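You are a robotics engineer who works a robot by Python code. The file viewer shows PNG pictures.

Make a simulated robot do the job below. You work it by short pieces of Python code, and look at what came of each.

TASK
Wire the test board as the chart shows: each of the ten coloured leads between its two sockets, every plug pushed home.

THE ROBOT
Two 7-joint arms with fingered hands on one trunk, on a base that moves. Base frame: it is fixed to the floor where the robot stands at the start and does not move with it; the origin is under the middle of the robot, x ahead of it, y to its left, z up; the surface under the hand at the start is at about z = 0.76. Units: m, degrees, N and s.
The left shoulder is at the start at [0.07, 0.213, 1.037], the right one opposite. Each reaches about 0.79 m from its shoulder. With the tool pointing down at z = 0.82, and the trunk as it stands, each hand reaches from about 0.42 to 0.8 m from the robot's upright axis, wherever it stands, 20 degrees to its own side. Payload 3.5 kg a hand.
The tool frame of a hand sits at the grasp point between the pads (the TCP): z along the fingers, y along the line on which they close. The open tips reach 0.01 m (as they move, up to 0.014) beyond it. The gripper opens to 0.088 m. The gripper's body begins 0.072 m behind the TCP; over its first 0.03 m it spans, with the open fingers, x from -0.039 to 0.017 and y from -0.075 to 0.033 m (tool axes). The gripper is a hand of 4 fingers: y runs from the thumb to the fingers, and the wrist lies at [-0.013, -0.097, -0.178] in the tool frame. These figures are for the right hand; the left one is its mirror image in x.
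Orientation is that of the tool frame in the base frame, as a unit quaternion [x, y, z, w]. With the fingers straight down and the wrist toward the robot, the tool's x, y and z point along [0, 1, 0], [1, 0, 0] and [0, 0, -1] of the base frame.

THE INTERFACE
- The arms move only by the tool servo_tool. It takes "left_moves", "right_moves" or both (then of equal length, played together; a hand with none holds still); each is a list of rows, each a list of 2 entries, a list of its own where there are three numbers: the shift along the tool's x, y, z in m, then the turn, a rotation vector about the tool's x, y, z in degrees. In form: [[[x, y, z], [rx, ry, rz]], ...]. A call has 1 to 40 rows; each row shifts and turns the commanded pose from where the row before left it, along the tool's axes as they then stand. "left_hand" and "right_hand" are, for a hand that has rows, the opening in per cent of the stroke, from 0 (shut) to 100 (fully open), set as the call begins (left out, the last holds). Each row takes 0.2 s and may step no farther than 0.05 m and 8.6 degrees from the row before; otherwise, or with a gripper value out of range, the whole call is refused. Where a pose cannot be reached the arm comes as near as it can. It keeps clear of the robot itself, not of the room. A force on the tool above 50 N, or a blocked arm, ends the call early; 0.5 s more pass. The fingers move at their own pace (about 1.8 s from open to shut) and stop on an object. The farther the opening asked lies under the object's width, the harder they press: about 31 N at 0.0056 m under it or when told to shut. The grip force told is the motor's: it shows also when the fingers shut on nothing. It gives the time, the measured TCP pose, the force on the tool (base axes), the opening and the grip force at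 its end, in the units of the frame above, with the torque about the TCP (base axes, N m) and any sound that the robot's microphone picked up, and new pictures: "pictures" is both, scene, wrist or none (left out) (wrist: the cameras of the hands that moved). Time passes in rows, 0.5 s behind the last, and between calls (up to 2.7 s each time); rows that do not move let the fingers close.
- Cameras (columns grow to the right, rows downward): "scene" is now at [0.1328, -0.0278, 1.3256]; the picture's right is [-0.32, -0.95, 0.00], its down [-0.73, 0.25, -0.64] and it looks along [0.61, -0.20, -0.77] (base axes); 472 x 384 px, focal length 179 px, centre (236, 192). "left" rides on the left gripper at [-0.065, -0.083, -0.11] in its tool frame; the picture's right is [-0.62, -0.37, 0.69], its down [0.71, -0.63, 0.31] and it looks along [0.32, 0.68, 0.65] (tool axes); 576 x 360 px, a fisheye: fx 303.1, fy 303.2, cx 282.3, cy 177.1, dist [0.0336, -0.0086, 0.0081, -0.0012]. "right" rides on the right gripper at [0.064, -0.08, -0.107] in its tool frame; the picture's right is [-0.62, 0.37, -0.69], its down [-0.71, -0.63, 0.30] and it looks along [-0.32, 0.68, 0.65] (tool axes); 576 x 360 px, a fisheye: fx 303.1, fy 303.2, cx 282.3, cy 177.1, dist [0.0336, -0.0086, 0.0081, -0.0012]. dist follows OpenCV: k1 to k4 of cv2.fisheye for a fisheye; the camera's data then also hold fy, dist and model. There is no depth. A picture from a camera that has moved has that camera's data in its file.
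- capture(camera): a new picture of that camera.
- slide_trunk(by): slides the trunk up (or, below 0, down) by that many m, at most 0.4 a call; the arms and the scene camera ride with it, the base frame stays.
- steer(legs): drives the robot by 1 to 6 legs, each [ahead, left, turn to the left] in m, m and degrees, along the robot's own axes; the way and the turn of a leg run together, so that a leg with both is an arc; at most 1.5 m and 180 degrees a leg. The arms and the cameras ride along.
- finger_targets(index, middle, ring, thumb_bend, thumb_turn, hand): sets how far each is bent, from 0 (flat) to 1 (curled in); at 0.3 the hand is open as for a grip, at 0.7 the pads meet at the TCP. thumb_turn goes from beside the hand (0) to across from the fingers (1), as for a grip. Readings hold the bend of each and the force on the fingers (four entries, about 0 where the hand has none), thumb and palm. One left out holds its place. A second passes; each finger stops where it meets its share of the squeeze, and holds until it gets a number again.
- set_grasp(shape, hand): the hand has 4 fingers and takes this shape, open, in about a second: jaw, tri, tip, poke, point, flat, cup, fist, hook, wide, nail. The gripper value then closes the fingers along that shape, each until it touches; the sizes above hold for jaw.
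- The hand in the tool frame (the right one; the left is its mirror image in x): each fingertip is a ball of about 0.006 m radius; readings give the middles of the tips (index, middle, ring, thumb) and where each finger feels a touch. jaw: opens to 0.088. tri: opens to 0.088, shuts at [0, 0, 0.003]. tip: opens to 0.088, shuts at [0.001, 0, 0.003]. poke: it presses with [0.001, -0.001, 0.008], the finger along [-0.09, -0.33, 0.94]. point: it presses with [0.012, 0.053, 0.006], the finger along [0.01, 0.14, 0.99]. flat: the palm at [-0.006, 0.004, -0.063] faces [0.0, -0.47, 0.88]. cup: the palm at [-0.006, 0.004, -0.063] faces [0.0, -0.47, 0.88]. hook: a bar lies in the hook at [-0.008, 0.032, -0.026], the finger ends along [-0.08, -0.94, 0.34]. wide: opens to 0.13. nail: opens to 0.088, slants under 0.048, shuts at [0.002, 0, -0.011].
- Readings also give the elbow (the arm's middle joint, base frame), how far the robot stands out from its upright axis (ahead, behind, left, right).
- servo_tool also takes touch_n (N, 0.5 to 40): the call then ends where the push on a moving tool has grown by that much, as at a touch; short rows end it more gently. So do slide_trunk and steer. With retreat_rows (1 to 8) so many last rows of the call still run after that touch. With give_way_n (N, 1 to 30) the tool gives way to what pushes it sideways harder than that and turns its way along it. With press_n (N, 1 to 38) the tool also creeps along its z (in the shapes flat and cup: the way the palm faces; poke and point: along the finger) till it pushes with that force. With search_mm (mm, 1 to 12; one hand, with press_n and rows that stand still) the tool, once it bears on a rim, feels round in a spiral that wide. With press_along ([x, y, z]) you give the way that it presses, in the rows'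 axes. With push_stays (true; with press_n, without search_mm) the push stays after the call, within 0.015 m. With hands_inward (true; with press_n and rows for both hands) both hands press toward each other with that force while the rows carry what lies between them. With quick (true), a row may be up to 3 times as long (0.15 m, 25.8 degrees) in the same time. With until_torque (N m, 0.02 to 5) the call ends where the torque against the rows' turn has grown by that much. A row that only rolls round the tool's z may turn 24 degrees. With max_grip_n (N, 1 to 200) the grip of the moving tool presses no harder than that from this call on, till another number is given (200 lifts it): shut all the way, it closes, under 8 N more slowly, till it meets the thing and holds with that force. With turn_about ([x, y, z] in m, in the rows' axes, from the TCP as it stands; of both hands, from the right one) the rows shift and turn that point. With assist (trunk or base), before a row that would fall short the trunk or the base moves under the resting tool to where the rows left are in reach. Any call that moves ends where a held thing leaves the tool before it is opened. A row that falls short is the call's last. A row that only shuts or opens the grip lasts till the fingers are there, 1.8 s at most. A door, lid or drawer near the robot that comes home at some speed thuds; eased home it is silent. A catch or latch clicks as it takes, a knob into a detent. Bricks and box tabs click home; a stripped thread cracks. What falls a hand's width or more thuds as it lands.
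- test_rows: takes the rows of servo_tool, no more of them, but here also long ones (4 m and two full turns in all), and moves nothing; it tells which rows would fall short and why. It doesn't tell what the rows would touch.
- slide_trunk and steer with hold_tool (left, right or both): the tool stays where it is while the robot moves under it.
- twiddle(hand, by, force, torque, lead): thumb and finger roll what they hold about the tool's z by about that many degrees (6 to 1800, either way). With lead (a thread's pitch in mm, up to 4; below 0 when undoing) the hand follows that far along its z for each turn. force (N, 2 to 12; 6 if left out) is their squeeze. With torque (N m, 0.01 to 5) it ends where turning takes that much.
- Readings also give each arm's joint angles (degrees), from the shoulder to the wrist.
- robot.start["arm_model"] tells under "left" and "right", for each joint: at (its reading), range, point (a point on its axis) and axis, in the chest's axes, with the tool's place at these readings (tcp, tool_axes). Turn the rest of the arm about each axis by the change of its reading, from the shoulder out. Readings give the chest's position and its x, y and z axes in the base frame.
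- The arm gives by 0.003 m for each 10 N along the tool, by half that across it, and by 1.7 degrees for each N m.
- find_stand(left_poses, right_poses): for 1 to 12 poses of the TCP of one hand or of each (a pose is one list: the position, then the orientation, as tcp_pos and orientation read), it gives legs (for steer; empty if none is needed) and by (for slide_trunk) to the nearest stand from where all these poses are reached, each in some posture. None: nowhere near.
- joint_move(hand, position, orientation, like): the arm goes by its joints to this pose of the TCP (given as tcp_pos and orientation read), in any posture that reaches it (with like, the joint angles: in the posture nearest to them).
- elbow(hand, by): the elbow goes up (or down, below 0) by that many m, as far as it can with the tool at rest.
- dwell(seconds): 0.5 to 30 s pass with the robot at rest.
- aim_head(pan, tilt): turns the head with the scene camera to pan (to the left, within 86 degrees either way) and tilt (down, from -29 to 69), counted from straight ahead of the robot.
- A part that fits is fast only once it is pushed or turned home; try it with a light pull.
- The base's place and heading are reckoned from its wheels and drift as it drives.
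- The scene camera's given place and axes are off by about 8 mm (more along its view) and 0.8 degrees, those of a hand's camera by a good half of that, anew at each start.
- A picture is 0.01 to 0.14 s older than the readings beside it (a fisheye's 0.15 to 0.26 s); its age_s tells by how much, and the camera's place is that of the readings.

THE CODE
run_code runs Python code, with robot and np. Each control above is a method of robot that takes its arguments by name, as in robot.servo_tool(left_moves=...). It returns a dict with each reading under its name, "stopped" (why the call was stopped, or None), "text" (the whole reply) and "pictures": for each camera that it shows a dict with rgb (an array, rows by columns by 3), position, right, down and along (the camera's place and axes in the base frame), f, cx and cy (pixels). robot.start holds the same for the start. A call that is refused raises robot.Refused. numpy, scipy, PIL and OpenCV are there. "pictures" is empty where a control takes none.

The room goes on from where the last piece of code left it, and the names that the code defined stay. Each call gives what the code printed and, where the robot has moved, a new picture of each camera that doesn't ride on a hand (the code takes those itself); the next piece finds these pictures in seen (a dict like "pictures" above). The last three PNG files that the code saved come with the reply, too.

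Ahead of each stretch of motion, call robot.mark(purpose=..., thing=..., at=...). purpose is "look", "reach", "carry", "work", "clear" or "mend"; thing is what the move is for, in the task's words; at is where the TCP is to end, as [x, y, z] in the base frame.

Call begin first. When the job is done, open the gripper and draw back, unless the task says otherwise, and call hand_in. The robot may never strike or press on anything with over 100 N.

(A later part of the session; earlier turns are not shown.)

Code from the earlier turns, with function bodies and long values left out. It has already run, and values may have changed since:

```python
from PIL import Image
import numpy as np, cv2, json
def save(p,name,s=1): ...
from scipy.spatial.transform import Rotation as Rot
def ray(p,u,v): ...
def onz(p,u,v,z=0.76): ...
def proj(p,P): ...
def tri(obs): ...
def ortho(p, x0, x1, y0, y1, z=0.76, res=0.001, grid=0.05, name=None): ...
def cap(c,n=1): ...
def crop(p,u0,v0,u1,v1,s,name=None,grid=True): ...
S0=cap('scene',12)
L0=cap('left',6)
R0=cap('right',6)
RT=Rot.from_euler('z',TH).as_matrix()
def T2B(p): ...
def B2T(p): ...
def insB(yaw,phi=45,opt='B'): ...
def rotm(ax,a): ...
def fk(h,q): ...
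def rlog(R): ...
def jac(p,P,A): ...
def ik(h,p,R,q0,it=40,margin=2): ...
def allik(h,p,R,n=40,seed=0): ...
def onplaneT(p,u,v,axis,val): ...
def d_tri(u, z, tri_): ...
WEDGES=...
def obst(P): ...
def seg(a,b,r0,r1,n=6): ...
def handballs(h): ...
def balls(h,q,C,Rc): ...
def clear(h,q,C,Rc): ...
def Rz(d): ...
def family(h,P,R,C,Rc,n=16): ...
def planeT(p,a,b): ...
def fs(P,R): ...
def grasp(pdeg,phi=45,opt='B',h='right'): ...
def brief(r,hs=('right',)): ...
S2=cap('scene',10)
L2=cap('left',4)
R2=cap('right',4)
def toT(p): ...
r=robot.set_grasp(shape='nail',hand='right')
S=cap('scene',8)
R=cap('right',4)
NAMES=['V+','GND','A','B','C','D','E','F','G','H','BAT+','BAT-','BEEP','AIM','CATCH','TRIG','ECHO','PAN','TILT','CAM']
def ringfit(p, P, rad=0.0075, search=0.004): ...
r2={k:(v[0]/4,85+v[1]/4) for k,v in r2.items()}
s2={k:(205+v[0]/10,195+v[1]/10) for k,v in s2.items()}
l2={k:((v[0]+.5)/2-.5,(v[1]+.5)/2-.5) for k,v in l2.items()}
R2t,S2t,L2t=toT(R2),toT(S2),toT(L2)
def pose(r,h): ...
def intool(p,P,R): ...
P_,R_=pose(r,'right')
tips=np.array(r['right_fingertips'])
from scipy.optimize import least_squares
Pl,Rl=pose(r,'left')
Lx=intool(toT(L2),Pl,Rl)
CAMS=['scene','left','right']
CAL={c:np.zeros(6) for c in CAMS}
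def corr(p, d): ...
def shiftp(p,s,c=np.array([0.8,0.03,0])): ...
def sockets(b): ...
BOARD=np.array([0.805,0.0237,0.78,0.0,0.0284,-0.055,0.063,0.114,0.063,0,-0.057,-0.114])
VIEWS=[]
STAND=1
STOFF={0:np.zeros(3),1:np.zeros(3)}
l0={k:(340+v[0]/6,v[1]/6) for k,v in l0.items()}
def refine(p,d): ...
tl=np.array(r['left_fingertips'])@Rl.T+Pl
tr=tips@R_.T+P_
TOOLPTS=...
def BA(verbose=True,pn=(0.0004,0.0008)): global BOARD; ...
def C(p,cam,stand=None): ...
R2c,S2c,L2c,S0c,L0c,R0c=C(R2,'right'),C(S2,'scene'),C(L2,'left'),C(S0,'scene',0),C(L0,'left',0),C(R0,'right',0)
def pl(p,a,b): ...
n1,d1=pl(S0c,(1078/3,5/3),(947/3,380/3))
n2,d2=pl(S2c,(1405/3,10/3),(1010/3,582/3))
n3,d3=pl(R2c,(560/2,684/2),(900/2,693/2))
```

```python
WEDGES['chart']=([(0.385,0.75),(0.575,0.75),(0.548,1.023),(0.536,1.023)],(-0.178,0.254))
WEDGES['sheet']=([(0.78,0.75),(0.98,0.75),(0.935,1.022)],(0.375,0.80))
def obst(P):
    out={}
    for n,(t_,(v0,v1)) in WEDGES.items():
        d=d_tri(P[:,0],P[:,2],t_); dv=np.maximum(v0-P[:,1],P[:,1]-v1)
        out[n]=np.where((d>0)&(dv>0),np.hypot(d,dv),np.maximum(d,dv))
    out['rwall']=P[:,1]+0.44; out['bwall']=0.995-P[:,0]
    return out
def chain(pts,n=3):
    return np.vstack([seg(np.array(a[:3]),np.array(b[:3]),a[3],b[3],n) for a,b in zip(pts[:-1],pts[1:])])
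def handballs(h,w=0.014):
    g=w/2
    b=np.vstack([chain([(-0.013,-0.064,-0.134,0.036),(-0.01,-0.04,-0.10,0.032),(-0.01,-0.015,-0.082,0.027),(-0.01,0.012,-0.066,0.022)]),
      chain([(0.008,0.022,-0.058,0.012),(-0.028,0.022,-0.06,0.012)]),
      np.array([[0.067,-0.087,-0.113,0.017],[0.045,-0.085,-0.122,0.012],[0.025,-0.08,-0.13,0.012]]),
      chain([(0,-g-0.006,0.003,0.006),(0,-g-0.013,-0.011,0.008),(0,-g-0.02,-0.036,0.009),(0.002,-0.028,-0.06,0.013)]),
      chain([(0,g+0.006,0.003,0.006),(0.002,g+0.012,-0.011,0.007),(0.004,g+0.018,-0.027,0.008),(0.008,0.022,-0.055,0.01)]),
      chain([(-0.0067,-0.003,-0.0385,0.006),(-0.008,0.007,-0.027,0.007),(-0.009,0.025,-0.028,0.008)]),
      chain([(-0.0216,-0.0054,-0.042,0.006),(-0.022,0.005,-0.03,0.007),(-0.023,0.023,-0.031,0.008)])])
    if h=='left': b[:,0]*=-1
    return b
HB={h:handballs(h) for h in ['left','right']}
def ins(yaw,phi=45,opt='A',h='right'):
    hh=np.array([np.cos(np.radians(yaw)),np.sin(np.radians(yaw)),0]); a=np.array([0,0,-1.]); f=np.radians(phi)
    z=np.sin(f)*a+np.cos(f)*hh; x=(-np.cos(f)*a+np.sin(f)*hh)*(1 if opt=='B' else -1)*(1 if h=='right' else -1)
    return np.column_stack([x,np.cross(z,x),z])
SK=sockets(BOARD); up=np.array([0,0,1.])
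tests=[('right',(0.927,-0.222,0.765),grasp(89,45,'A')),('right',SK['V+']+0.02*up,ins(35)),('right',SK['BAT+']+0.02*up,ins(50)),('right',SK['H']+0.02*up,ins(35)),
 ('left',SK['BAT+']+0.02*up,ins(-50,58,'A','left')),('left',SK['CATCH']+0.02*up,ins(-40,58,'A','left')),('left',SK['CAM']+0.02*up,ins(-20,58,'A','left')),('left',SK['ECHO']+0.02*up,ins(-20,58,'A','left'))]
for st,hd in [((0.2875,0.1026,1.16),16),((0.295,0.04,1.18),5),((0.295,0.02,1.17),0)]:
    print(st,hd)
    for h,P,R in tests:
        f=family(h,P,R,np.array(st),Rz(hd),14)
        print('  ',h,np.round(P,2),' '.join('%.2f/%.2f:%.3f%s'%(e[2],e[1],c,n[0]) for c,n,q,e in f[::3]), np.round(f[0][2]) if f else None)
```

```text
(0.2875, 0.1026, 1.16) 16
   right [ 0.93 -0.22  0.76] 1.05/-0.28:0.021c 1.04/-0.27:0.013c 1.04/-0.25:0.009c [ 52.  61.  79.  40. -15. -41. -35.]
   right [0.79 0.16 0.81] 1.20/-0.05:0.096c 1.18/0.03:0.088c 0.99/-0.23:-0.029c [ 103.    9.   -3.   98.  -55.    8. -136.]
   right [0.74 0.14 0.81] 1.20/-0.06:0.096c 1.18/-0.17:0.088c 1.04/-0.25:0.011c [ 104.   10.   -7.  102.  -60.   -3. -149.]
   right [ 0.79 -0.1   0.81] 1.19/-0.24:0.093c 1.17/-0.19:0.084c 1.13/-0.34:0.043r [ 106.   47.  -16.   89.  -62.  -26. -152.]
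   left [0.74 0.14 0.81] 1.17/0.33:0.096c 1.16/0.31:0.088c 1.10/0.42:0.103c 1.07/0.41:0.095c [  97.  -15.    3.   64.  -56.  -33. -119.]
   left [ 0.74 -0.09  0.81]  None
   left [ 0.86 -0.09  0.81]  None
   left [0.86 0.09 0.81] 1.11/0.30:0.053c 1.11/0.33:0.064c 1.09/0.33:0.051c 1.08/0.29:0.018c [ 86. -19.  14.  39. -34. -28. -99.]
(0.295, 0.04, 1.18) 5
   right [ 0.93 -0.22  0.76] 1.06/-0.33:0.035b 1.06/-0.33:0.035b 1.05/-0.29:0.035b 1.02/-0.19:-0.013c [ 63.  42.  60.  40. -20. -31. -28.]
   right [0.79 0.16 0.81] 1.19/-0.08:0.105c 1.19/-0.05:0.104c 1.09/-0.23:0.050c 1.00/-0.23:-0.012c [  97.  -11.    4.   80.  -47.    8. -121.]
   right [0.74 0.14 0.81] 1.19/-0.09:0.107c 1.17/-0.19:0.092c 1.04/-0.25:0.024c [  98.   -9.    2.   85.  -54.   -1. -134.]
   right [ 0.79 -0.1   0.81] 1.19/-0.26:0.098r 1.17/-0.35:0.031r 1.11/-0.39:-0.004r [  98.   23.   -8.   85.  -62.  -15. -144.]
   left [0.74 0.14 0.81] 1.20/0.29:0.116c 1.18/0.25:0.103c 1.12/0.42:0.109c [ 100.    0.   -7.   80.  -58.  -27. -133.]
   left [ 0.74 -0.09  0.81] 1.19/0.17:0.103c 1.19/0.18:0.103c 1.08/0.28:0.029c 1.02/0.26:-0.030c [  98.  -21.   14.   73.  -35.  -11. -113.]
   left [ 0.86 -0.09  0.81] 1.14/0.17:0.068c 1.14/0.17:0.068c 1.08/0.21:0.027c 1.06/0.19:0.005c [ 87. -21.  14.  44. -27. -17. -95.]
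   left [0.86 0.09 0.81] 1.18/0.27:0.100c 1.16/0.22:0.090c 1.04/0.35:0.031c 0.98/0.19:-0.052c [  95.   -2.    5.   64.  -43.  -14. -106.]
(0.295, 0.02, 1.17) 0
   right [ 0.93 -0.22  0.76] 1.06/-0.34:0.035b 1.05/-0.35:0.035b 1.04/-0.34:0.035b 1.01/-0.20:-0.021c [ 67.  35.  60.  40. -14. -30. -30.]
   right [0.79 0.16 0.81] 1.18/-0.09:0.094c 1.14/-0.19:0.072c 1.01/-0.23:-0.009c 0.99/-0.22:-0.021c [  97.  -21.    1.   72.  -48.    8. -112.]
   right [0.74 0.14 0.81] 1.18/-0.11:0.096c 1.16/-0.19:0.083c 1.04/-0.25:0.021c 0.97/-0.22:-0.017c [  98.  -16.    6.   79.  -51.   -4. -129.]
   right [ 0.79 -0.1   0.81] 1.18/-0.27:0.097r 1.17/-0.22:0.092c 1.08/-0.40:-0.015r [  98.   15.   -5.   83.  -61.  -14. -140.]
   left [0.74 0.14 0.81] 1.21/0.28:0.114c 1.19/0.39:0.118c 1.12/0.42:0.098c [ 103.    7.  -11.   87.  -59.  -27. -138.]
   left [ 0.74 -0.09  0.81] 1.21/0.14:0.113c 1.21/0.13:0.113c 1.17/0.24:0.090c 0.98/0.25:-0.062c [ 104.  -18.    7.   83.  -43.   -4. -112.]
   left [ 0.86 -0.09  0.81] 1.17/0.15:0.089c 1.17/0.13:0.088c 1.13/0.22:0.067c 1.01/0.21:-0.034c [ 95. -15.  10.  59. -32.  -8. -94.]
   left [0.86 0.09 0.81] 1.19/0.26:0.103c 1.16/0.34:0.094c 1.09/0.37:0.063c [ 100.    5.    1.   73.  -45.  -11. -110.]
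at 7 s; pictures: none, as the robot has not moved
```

```python
from scipy.spatial.transform import Slerp
from scipy.interpolate import PchipInterpolator, CubicSpline
ST=r
def upd(r):
    global ST
    if 'right_tcp_pos' in r: ST=r
    return r
def chest(r=None):
    r=r or ST; return B2T(r['chest position']), RT.T@Rot.from_matrix(np.array(r['chest axes']).T).as_matrix()
def cur(h): return pose(ST,h)
def drive(u,v,hd,**kw):
    x,y,a=ST['robot x, y, heading']; t=T2B([u,v,0]); da=hd-15.9-a
    d=Rz(-(a+da/2))@(t-np.array([x,y,0])); k=1 if abs(da)<1 else np.radians(da/2)/np.sin(np.radians(da/2))
    return upd(robot.steer(legs=[[float(d[0]*k),float(d[1]*k),float(da)]],**kw))
def path(wps,step=0.035,ang=6.5,n=None,ease=True):
    # smooth path through poses [(P,R),...]; returns poses without the first
    Ps=np.array([w[0] for w in wps],float); Rs=[w[1] for w in wps]
    L=[max(np.linalg.norm(Ps[i+1]-Ps[i])/step,np.degrees(np.linalg.norm(rlog(Rs[i].T@Rs[i+1])))/ang,1e-3) for i in range(len(wps)-1)]
    s=np.r_[0,np.cumsum(L)]
    if n is None: n=max(1,int(np.ceil(s[-1]+(1.2 if ease and s[-1]>1.5 else 0))))
    w=np.ones(n)
    if ease and n>=3: w[0]=0.55; w[-1]=0.45
    t=np.cumsum(w)/w.sum()*s[-1]; t[-1]=s[-1]
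    Pi=PchipInterpolator(s,Ps)(t) if len(wps)>2 else Ps[0]+np.outer(t/s[-1],Ps[1]-Ps[0])
    Ri=Slerp(s,Rot.from_matrix(np.array(Rs)))(np.clip(t,0,s[-1])).as_matrix()
    return list(zip(Pi,Ri))
def rows(start,ps):
    P,R=start; out=[]
    for Q,S in ps:
        out.append([[float(x) for x in R.T@(Q-P)],[float(x) for x in np.degrees(rlog(R.T@S))]]); P,R=Q,S
    return out
def sim(h,ps,q=None,show=True,every=2):
    q=np.array(ST[h+'_joint angles'] if q is None else q,float); Cc,Rc=chest(); worst={}; Q=[]
    for i,(P,R) in enumerate(ps):
        q,e=ik(h,Rc.T@(P-Cc),Rc.T@R,q,margin=1); c=clear(h,q,Cc,Rc); Q.append(q)
        for k in c: worst[k]=min(worst.get(k,9),round(c[k],3))
        if show and (i%every==0 or i==len(ps)-1 or e>1e-3): print(i,np.round(P,3),np.round(q),'elb',np.round(Rc@fk(h,q)[2][3]+Cc,2),'%s %.3f'%(min(c,key=c.get),min(c.values())),'ERR %.3f'%e if e>1e-3 else '')
    print(h,'clear',worst,'end q',np.round(q)); return Q
def run(pl=None,pr=None,**kw):
    a={}
    if pl is not None: a['left_moves']=rows(cur('left'),pl)
    if pr is not None: a['right_moves']=rows(cur('right'),pr)
    r=upd(robot.servo_tool(**a,**kw)); hs=[h for h,p in (('left',pl),('right',pr)) if p is not None]; brief(r,hs)
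    for h,p in (('left',pl),('right',pr)):
        if p is not None:
            P,R=cur(h); print('  err',h,np.round((P-p[-1][0])*1e3,1),np.round(np.degrees(rlog(R@p[-1][1].T)),1))
    extra=[l for l in r['text'].split('\n') if not l.split(':')[0] in r or 'sound' in l]
    if extra: print('  ',extra)
    return r
robot.mark(purpose='reach',thing='red lead',at=list(T2B([0.766,-0.277,1.163])))
r=drive(0.30,0.035,4); brief(r,('left','right'))
S3=cap('scene',8);L3=cap('left',4);R3=cap('right',4)
save(L3,'a.png',2);save(R3,'b.png',2)
Pg=np.array([0.927,-0.222,0.766]); Rg=grasp(89,45,'A')
ps=path([cur('right'),(Pg+np.array([-0.05,-0.02,0.17]),Rg),(Pg+np.array([-0.003,-0.01,0.06]),Rg)])
Q=sim('right',ps)
print(robot.test_rows(right_moves=rows(cur('right'),ps))['text'])
```

```text
t 8.3 stopped None base [0.2982, -0.047, -12.1] chest [0.3008, -0.0493, 1.2045]
left T [0.8539 0.1107 1.1786] F [0.2, 0.4, -0.4] w 0.0877 gf 0.0 q [148.4, 1.9, 43.7, 88.9, 44.8, -22.2, -2.9] elbT [0.525 0.253 1.446]
right T [ 0.7663 -0.2784  1.1637] F [-0.2, 0.8, 0.0] w 0.0858 gf 0.1 q [170.3, -3.1, -39.0, 120.6, -30.8, -18.2, -16.7] elbT [ 0.455 -0.168  1.491]
0 [ 0.775 -0.275  1.147] [167.   1. -38. 119. -31. -16. -16.] elb [ 0.47 -0.19  1.49] rwall 0.095 
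2 [ 0.806 -0.264  1.087] [157.  13. -34. 114. -34. -10. -14.] elb [ 0.52 -0.25  1.46] rwall 0.061 
4 [ 0.835 -0.254  1.026] [144.  26. -28. 105. -39.  -7. -12.] elb [ 0.57 -0.3   1.4 ] rwall 0.028 
6 [ 0.864 -0.245  0.965] [126.  37. -16.  91. -44.  -8.  -8.] elb [ 0.6  -0.34  1.32] rwall 0.002 
8 [ 0.892 -0.239  0.903] [105.  40.  -2.  74. -47.  -9.  -4.] elb [ 0.62 -0.35  1.24] rwall -0.005 
10 [ 0.918 -0.233  0.84 ] [ 85.  38.  10.  52. -48. -12.   2.] elb [ 0.63 -0.33  1.16] rwall 0.001 
11 [ 0.924 -0.232  0.826] [ 79.  36.  14.  44. -48. -14.   4.] elb [ 0.63 -0.33  1.13] rwall 0.003 
right clear {'chart': 0.106, 'sheet': 0.599, 'rwall': -0.008, 'bwall': 0.038} end q [ 79.  36.  14.  44. -48. -14.   4.]
every row is in reach
right fingertips at the last pose, as now bent (base frame): [[0.87, -0.488, 0.826], [0.811, -0.505, 0.85], [0.804, -0.519, 0.845], [0.776, -0.46, 0.826]]
at 8 s; pictures: scene, a.png, b.png
```

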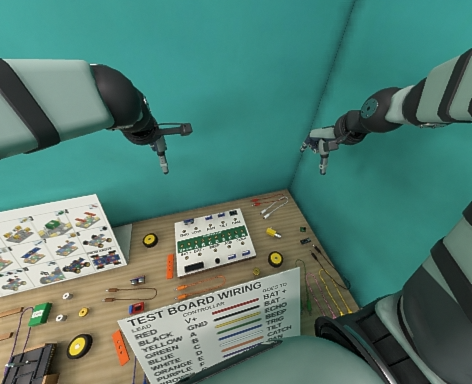

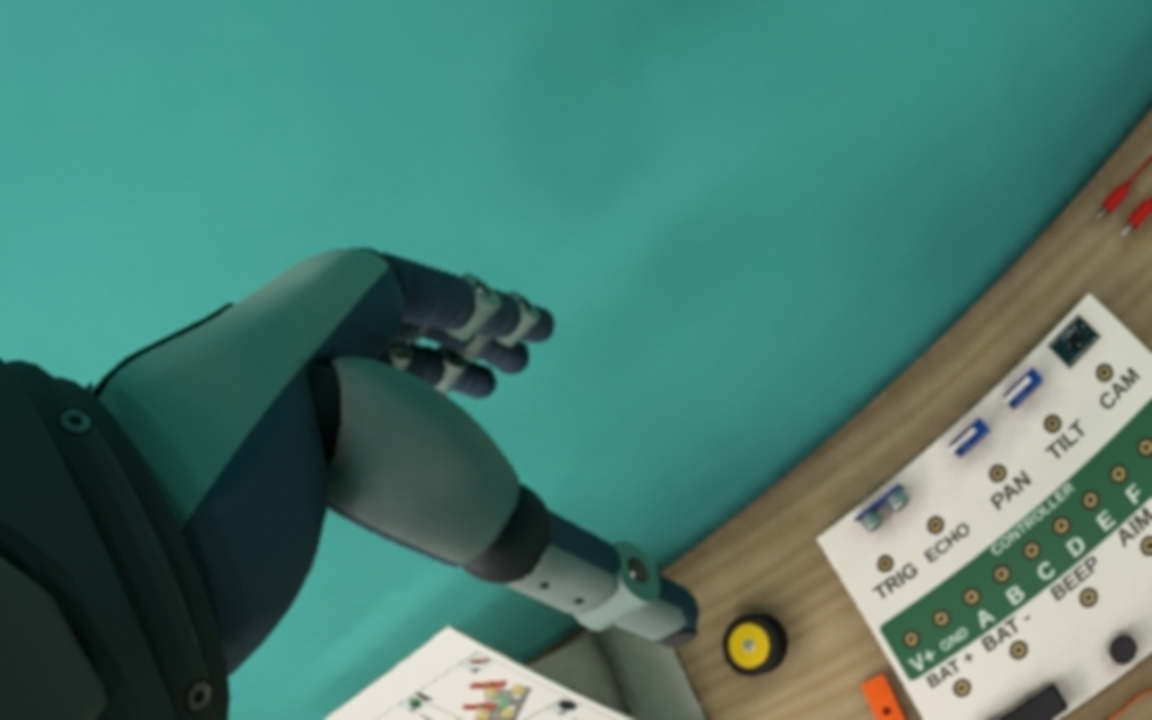

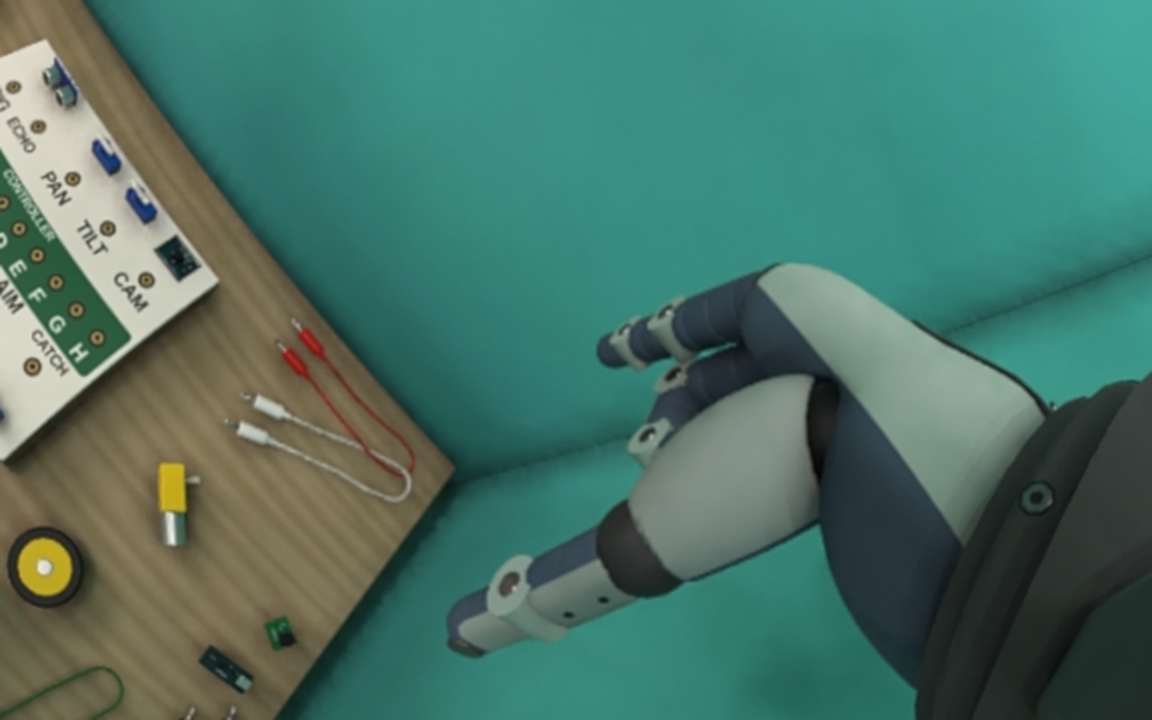

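```python
def findsockets(pc,search=0.006,thr=0.6,skip=()):
    sk=sockets(BOARD); o={}; d={}
    for k in NAMES:
        if k in skip: continue
        try: f=ringfit(pc,sk[k],search=search)
        except Exception: f=None
        if f and f[1]>thr: o[k]=tuple(f[0]); d[k]=(onz(pc,*f[0],sk[k][2])-sk[k])[:2]
    if len(d)<2: return {}
    D=np.array(list(d.values())); cnt=[(np.linalg.norm(D-x,axis=1)<0.0015).sum() for x in D]; m=np.median(D[np.linalg.norm(D-D[np.argmax(cnt)],axis=1)<0.0015],0)
    return {k:o[k] for k in o if np.linalg.norm(d[k]-m)<0.002}
def addview(p,cam,s=None,search=0.006,skip=()):
    o=findsockets(C(p,cam),search,0.6 if cam!='scene' else 0.4,skip)
    print(cam,'sockets',list(o))
    if len(o)>=3:
        pt=toT(p); pt['rgb']=None; VIEWS.append(dict(cam=cam,p=pt,stand=STAND,obs=o,s=s or (0.2 if cam!='scene' else 0.35)))
    return o
def newstand():
    global STAND; STAND=max(STOFF)+1; STOFF[STAND]=np.zeros(3)
newstand()
addview(L3,'left',search=0.009);addview(R3,'right',search=0.009);addview(S3,'scene',search=0.009)
BA(2)
R3c,L3c,R2c=C(R3,'right'),C(L3,'left'),C(R2,'right',1)
a=[ortho(p,0.90,0.98,-0.27,-0.17,z=0.766,res=0.0002,grid=0.01) for p in (R3c,L3c,R2c)]
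b=[ortho(p,0.90,0.98,-0.27,-0.17,z=0.756,res=0.0002,grid=0.01) for p in (R3c,L3c,R2c)]
Image.fromarray(np.vstack([np.hstack(a),np.hstack(b)])).save('a.png')
```

```text
left sockets ['GND', 'A', 'B', 'C', 'D', 'E', 'F', 'BAT+', 'BAT-', 'BEEP', 'ECHO', 'PAN', 'TILT', 'CAM']
right sockets ['D', 'E', 'F', 'G', 'H', 'CATCH', 'TRIG', 'PAN', 'TILT', 'CAM']
scene sockets ['BAT-']
scene [-0.02 -0.06 -0.05] [-7.1 -4.  11.9] sd [3.7 3.2 2.3]
left [-0.34 -0.08 -0.14] [ 1.7  1.  -4. ] sd [0.6 0.7 1.9]
right [-0.09 -0.35 -0.12] [ -2.6  -0.1 -11.4] sd [1.  0.9 1.9]
board [ 0.7933  0.0321  0.7881  0.0074  0.0283 -0.0546  0.0628  0.1132  0.0626
  0.     -0.0566 -0.1134] sd [1.4 1.1 3. ]
{0: array([0.0008, 0.0051, 0.0025]), 1: array([0.0024, 0.0053, 0.001 ]), 2: array([0., 0., 0.])}
('right', 19, 0.05, [0.0, -0.2, -0.2], [0.01, -0.01, 0.02])
('left', 5, 0.08, [0.1, -0.1, 0.0], [-0.0, 0.0, -0.02])
('scene', 20, 0.08, [0.0, -0.0, 0.0], [-0.0, 0.01, -0.0])
('left', 16, 0.1, [0.1, 0.1, 0.1], [-0.01, -0.0, 0.01])
('left', 14, 0.06, [-0.2, -0.1, -0.2], [0.01, 0.0, 0.01])
('right', 10, 0.06, [-0.1, 0.1, 0.1], [-0.01, 0.01, -0.02])
('left', 'tip', [-0.2, 0.3])
('left', 'tip', [-0.4, -0.1])
('left', 'tip', [0.1, 0.0])
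('left', 'tip', [2.3, 2.8])
('right', 'tip', [0.3, 0.6])
('right', 'tip', [-0.3, -2.4])
('scene', 'tip', [-0.1, 0.4])
('scene', 'tip', [-0.7, -0.3])
('scene', 'tip', [-0.0, -0.3])
('scene', 'tip', [0.0, 0.1])
at 8 s; pictures: a.png
```

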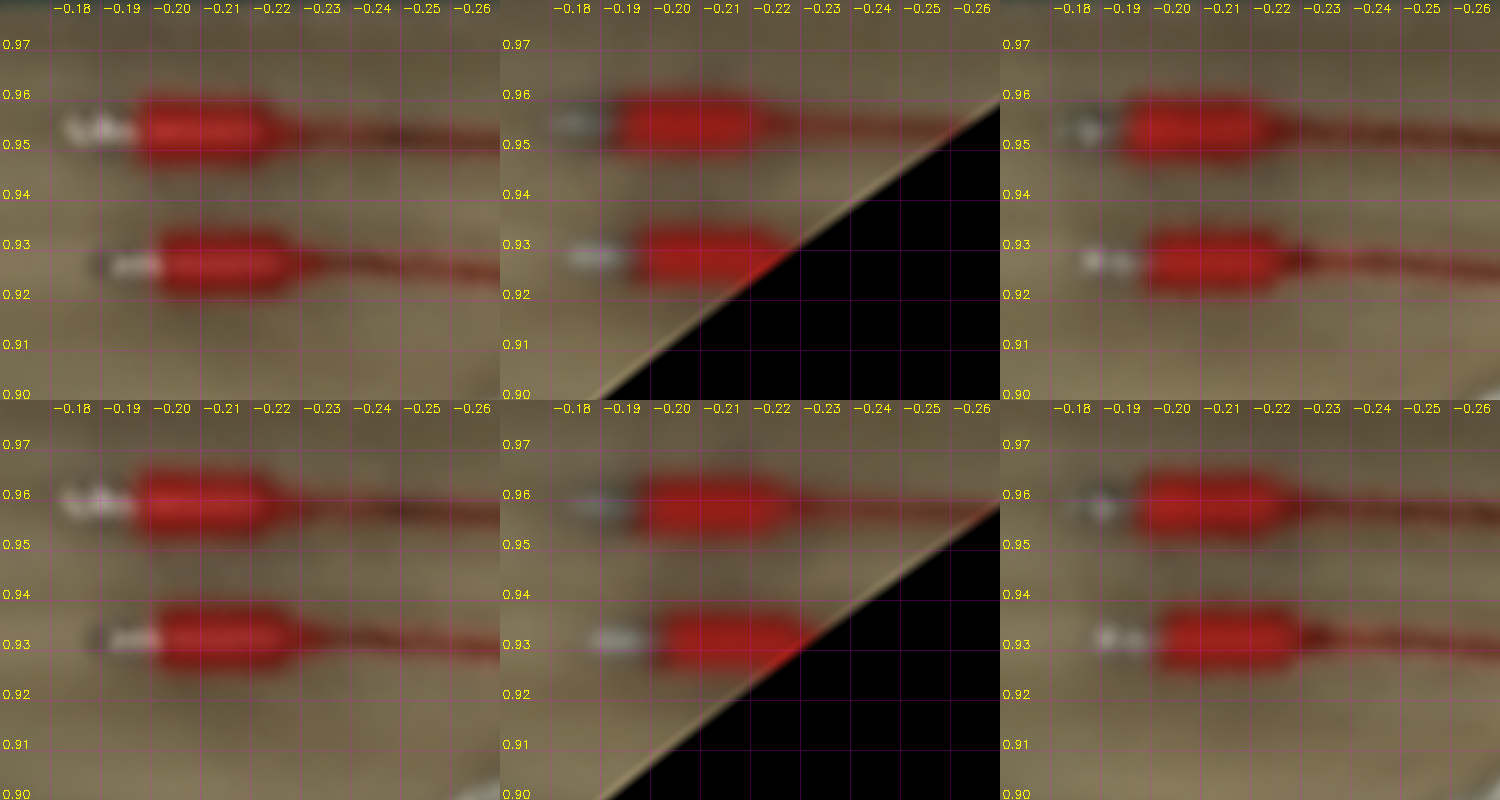

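```python
Pg=np.array([0.931,-0.2155,0.758]); Rg=grasp(89,45,'A')
robot.mark(purpose='reach',thing='red lead',at=list(T2B(Pg)))
upd(robot.set_grasp(shape='tip',hand='right'))
ps=path([cur('right'),(np.array([0.87,-0.19,0.95]),grasp(89,32,'A'))])
Q=sim('right',ps,show=False)
r=run(pr=ps,right_hand=24)
for k in ['right_bend','right_fingertips']: print(k,r[k])
print(clear('right',np.array(r['right_joint angles']),*chest()))
R4=cap('right',4);S4=cap('scene',6); save(R4,'a.png',2); crop(S4,170,120,400,330,5,'b.png')
addview(R4,'right')
```

```text
right clear {'chart': 0.174, 'sheet': 0.558, 'rwall': 0.075, 'bwall': 0.091} end q [126.  23. -15.  98. -38.   5.  -5.]
t 12.2 stopped None base [0.2982, -0.0469, -12.1] chest [0.2988, -0.0507, 1.2027]
right T [ 0.8705 -0.189   0.9498] F [-0.5, 0.2, -0.3] w 0.0216 gf 0.1 q [124.9, 19.2, -19.6, 99.1, -43.1, 7.3, -2.7] elbT [ 0.631 -0.26   1.341]
  err right [ 0.5  1.  -0.2] [-0.2 -0.2 -0. ]
right_bend [0.6, 0.93, 0.95, 0.6, 1.0]
right_fingertips [[0.0003, 0.0163, 0.0032], [-0.0067, -0.0026, -0.039], [-0.0201, -0.0062, -0.0461], [0.0004, -0.0169, 0.0024]]
{'chart': 0.17269248039649363, 'sheet': 0.5576919175650101, 'rwall': 0.07464687009956031, 'bwall': 0.0947671081860574}
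right sockets ['C', 'D', 'E', 'F', 'G', 'H', 'AIM', 'TRIG', 'ECHO', 'PAN', 'TILT', 'CAM']
at 12 s; pictures: scene, a.png, b.png
```

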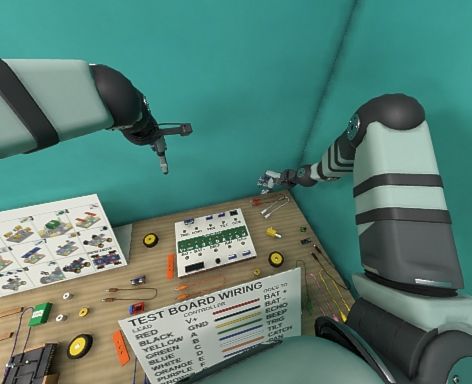

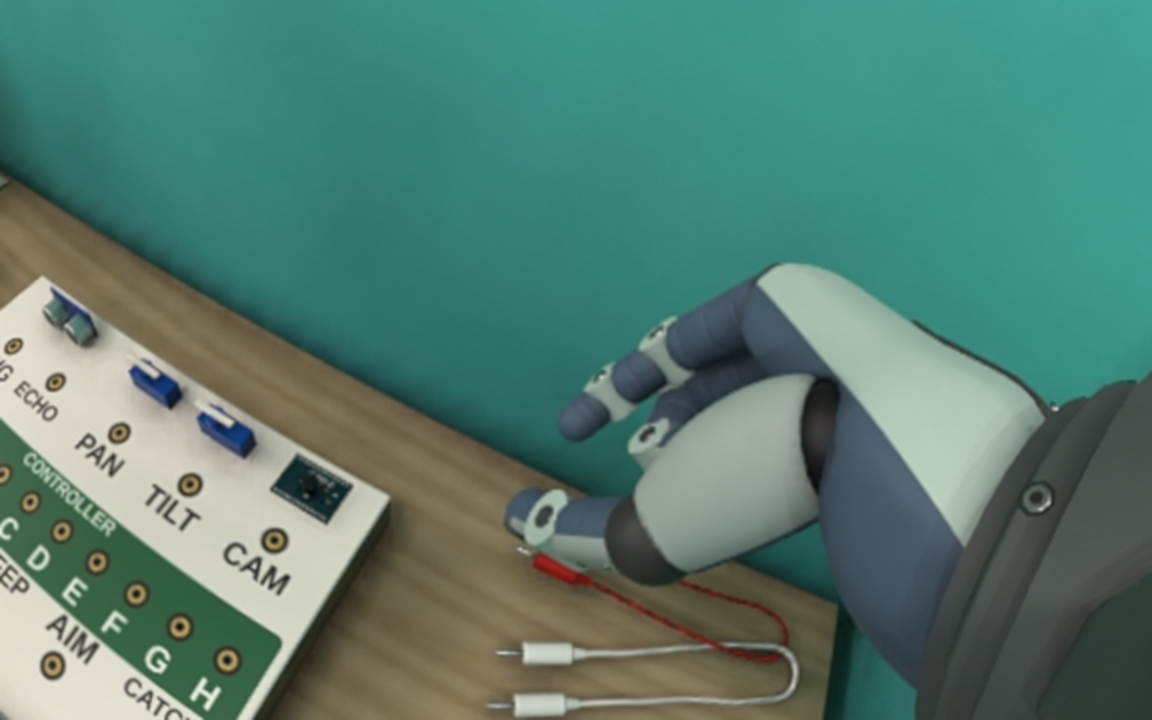

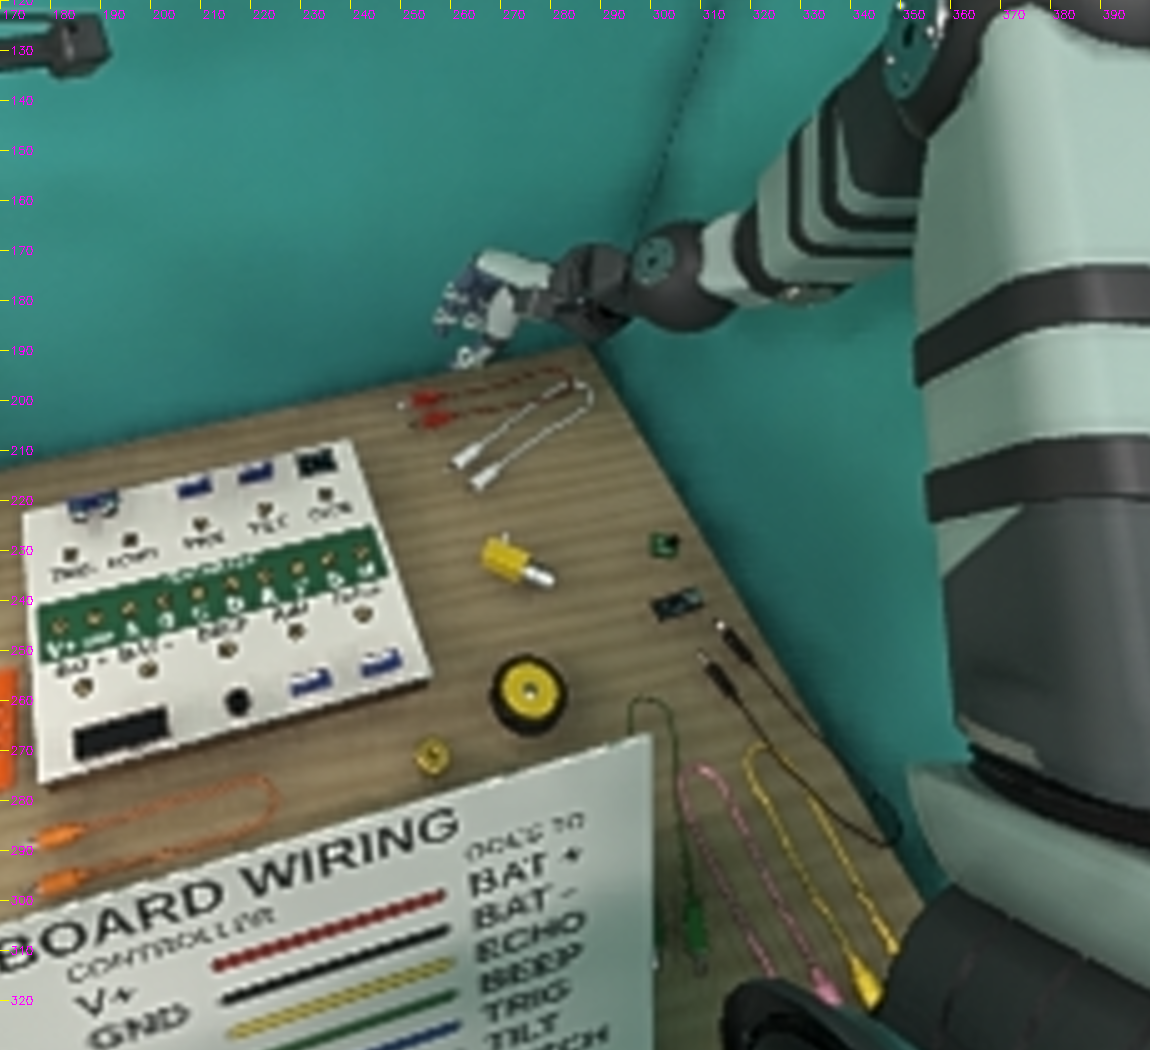

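```python
def tipsT(h,r=None):
    r=r or ST; P,R=pose(r,h); return np.array(r[h+'_fingertips'])@R.T+P
def draw(pc,u0,v0,u1,v1,s,balls_=(),pts=(),name=None,lines=()):
    a=crop(pc,u0,v0,u1,v1,s); f=lambda uv:(int(round((uv[0]-u0)*s)),int(round((uv[1]-v0)*s)))
    for b in balls_:
        uv=proj(pc,b[:3]); rr=b[3]/np.linalg.norm(b[:3]-pc['position'])*pc['f']
        if uv[0]>-1e3: cv2.circle(a,f(uv),int(rr*s),(255,0,0),1)
    for X in pts:
        uv=proj(pc,X)
        if uv[0]>-1e3: cv2.drawMarker(a,f(uv),(0,255,255),cv2.MARKER_CROSS,9,1)
    for ln in lines:
        uv=proj(pc,np.array(ln))
        if (uv[:,0]>-1e3).all(): cv2.polylines(a,[np.array([f(x) for x in uv],np.int32)],False,(0,255,255),1)
    if name: Image.fromarray(a).save(name)
    return a
BA(1)
R4c=C(R4,'right'); T=tipsT('right')
draw(R4c,235,150,375,300,7,[np.r_[t,0.005] for t in T],name='a.png')
a=[ortho(p,0.90,0.98,-0.27,-0.17,z=0.758,res=0.0002,grid=0.01) for p in (C(R3,'right'),C(L3,'left'),R4c)]
Image.fromarray(np.hstack(a)).save('b.png')
Pg=np.array([0.931,-0.2155,0.758])
ps=path([cur('right'),(Pg+np.array([-0.002,0.0,0.045]),Rg)])
Q=sim('right',ps+[(Pg,Rg)],every=1)
```

```text
scene [ 0.12 -0.07 -0.16] [-6.7 -3.2 13.1] sd [3.6 3.2 2.1]
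left [-0.42 -0.11 -0.28] [ 2.1  0.7 -5.5] sd [0.6 0.6 1.6]
right [ 0.06 -0.35 -0.16] [ -2.5   0.1 -11.1] sd [0.7 0.8 1.7]
board [ 0.7922  0.0306  0.7916  0.0104  0.0281 -0.0543  0.0624  0.1125  0.0622
  0.     -0.0563 -0.1126] sd [1.2 0.7 2.1]
{0: array([0.0021, 0.0036, 0.0023]), 1: array([0.0013, 0.0041, 0.0019]), 2: array([0., 0., 0.])}
0 [ 0.877 -0.192  0.934] [120.  21. -18.  94. -44.   7.  -2.] elb [ 0.64 -0.27  1.32] rwall 0.068 
1 [ 0.889 -0.197  0.904] [113.  24. -15.  86. -46.   5.  -1.] elb [ 0.65 -0.28  1.28] rwall 0.055 
2 [ 0.9   -0.202  0.875] [104.  27. -11.  76. -48.   3.   1.] elb [ 0.65 -0.29  1.24] rwall 0.042 
3 [ 0.912 -0.208  0.846] [ 94.  29.  -5.  63. -50.   0.   5.] elb [ 0.65 -0.3   1.19] rwall 0.030 
4 [ 0.924 -0.213  0.816] [ 81.  30.   2.  45. -52.  -5.  11.] elb [ 0.64 -0.31  1.13] rwall 0.019 
5 [ 0.929 -0.216  0.803] [ 72.  31.   8.  33. -53.  -9.  15.] elb [ 0.63 -0.3   1.1 ] rwall 0.015 
6 [ 0.931 -0.216  0.758] [ 54.  28.  57.  14. -31. -38. -15.] elb [ 0.6  -0.28  1.03] bwall 0.031 
right clear {'chart': 0.034, 'sheet': 0.559, 'rwall': 0.015, 'bwall': 0.031} end q [ 54.  28.  57.  14. -31. -38. -15.]
at 12 s; pictures: a.png, b.png
```

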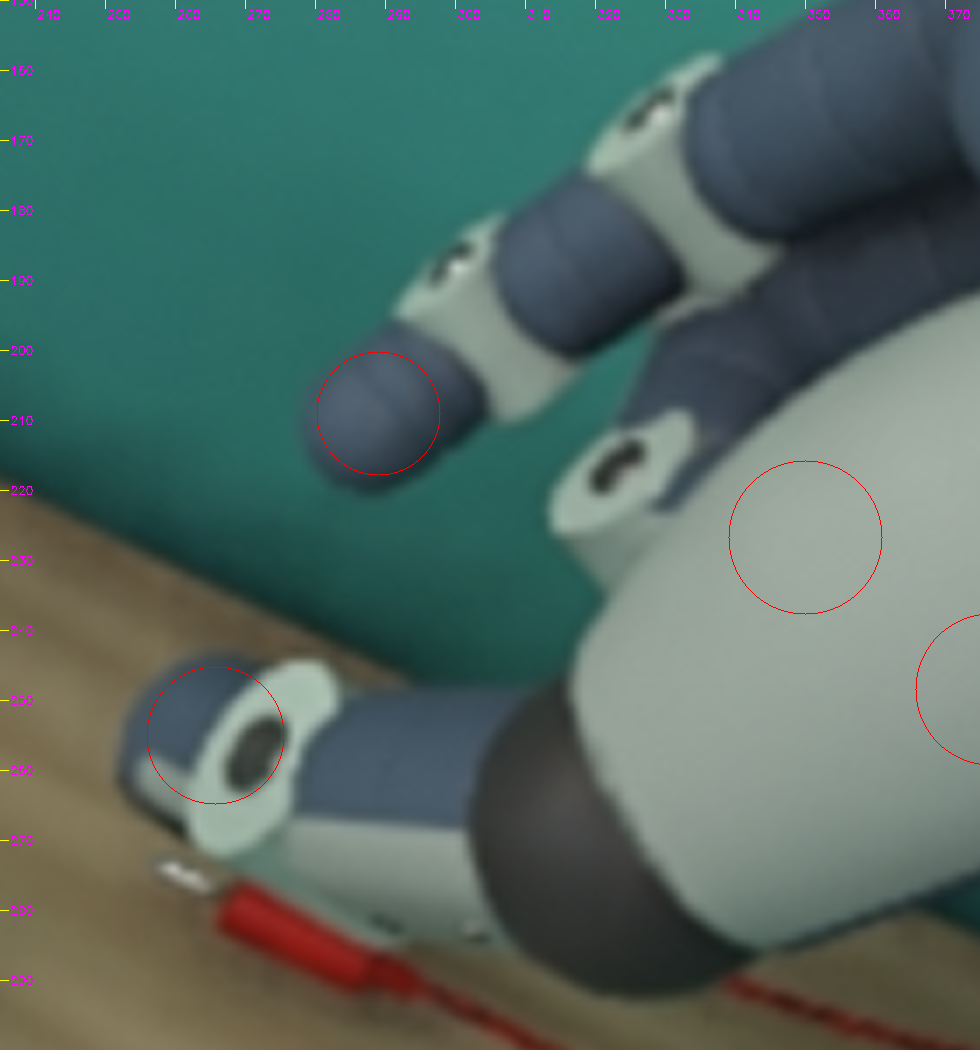

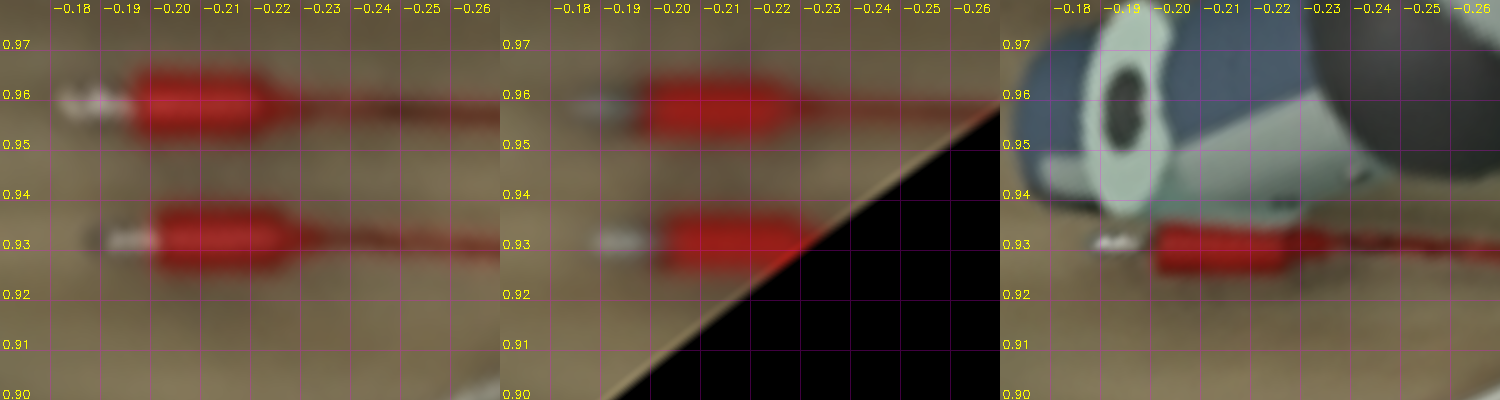

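```python
def qq(P,R): return [float(x) for x in T2B(P)]+[float(x) for x in Rot.from_matrix(RT@R).as_quat()]
for dz in [0,-0.03,-0.06,-0.1]:
    print(dz,robot.find_stand(right_poses=[qq(Pg+dz*up,Rg)])['text'])
print(robot.test_rows(right_moves=rows(cur('right'),ps+[(Pg,Rg)]))['text'])
TOOLPTS+=[('right',toT(R4),T[0],(288.3,210.2),1.),('right',toT(R4),T[3],(264.5,256.5),2.)]
for t in TOOLPTS: t[1]['rgb']=t[1]['rgb']
BA(1)
Pg=np.array([0.931,-0.2155,0.760])
Q=sim('right',[(P+0.04*up,R) for P,R in path([(cur('right')[0]-0.04*up,cur('right')[1]),(Pg+np.array([-0.002,0.0,0.045]),Rg),(Pg,Rg)])],every=1)
```

```text
0 legs: [[0.0, -0.075, 0.0], [0.0, 0.0, 15.0]]
by: -0.1
-0.03 legs: []
by: -0.3
-0.06 legs: []
by: -0.4
-0.1 legs: []
by: -0.4
every row is in reach
right fingertips at the last pose, as now bent (base frame): [[0.85, -0.464, 0.755], [0.821, -0.492, 0.78], [0.814, -0.505, 0.775], [0.818, -0.455, 0.756]]
scene [ 0.15 -0.1  -0.17] [-6.4 -3.  13.4] sd [3.6 3.2 2.1]
left [-0.43 -0.12 -0.32] [ 2.1  0.6 -5.2] sd [0.6 0.6 1.5]
right [ 0.06 -0.37 -0.18] [ -2.3  -0.3 -10.5] sd [0.5 0.6 1.5]
board [ 0.7927  0.0305  0.7915  0.0109  0.0281 -0.0543  0.0624  0.1125  0.0622
  0.     -0.0563 -0.1126] sd [1.  0.7 2. ]
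{0: array([0.0022, 0.0033, 0.0022]), 1: array([0.0013, 0.004 , 0.002 ]), 2: array([0., 0., 0.])}
0 [ 0.884 -0.196  0.936] [120.  22. -17.  92. -44.   5.  -1.] elb [ 0.64 -0.27  1.31] rwall 0.063 
1 [ 0.906 -0.206  0.908] [110.  26. -13.  79. -47.   2.   2.] elb [ 0.65 -0.29  1.27] rwall 0.043 
2 [ 0.921 -0.213  0.879] [100.  29.  -7.  66. -49.  -2.   6.] elb [ 0.65 -0.3   1.22] rwall 0.027 
3 [ 0.929 -0.215  0.848] [ 88.  31.  -0.  51. -52.  -6.  10.] elb [ 0.64 -0.31  1.16] rwall 0.015 
4 [ 0.931 -0.216  0.816] [ 77.  31.   6.  38. -52.  -8.  13.] elb [ 0.63 -0.31  1.12] rwall 0.015 
5 [ 0.931 -0.216  0.8  ] [ 70.  30.  10.  29. -52. -11.  15.] elb [ 0.62 -0.3   1.09] rwall 0.015 
right clear {'chart': 0.077, 'sheet': 0.563, 'rwall': 0.015, 'bwall': 0.031} end q [ 70.  30.  10.  29. -52. -11.  15.]
at 12 s; pictures: scene
```

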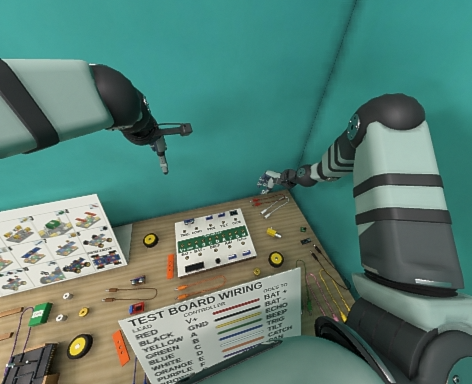

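```python
robot.mark(purpose='reach',thing='red lead',at=list(T2B(Pg)))
upd(robot.slide_trunk(by=-0.03))
PIN=np.array([0.0004,-0.0003,0.003])   # pinch centre in the tool frame
Tg=Pg-Rg@PIN
ps=path([cur('right'),(Tg+np.array([-0.004,0.002,0.06]),Rg),(Tg+np.array([-0.001,0.0,0.025]),Rg)],step=0.025)
r=run(pr=ps)
print(clear('right',np.array(r['right_joint angles']),*chest()))
R5=cap('right',4);L5=cap('left',4); save(R5,'a.png',2); crop(L5,440,0,576,200,5,'b.png')
addview(R5,'right');addview(L5,'left'); BA(1)
a=[ortho(p,0.90,0.98,-0.27,-0.17,z=0.761,res=0.0002,grid=0.01) for p in (C(R3,'right'),C(L3,'left'),C(R4,'right'),C(R5,'right'))]
Image.fromarray(np.vstack([np.hstack(a[:2]),np.hstack(a[2:])])).save('c.png')
```

```text
t 15.0 stopped stopped in row 7 (right hand): the arm was blocked; the commanded pose is now the measured one base [0.2982, -0.0468, -12.1] chest [0.2992, -0.0496, 1.1764]
right T [ 0.9253 -0.2133  0.8353] F [0.2, -0.4, -0.2] w 0.0216 gf 0.1 q [93.8, 30.7, -4.2, 59.1, -51.3, -3.7, 8.0] elbT [ 0.646 -0.31   1.164]
  err right [-4.9  4.7 48.5] [-1.5  0.3  0.1]
{'chart': 0.10556252913237121, 'sheet': 0.580122873246329, 'rwall': 0.01927565952090319, 'bwall': 0.039661708459080916}
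right sockets ['H', 'TILT', 'CAM']
left sockets ['V+', 'GND', 'A', 'B', 'C', 'D', 'E', 'F', 'BAT+', 'BAT-', 'BEEP', 'ECHO', 'PAN', 'TILT', 'CAM']
scene [ 0.17 -0.11 -0.16] [-6.3 -2.8 13.9] sd [3.5 3.2 2.1]
left [-0.48 -0.15 -0.33] [ 2.   0.5 -4.9] sd [0.6 0.6 1.3]
right [ 0.06 -0.36 -0.17] [ -2.2  -0.2 -10. ] sd [0.5 0.6 1.4]
board [ 0.793   0.0297  0.7916  0.0108  0.0281 -0.0542  0.0624  0.1124  0.0622
  0.     -0.0562 -0.1124] sd [0.9 0.6 1.4]
{0: array([0.0026, 0.0019, 0.0015]), 1: array([0.0013, 0.0031, 0.0019]), 2: array([0., 0., 0.])}
at 15 s; pictures: scene, a.png, b.png, c.png
```

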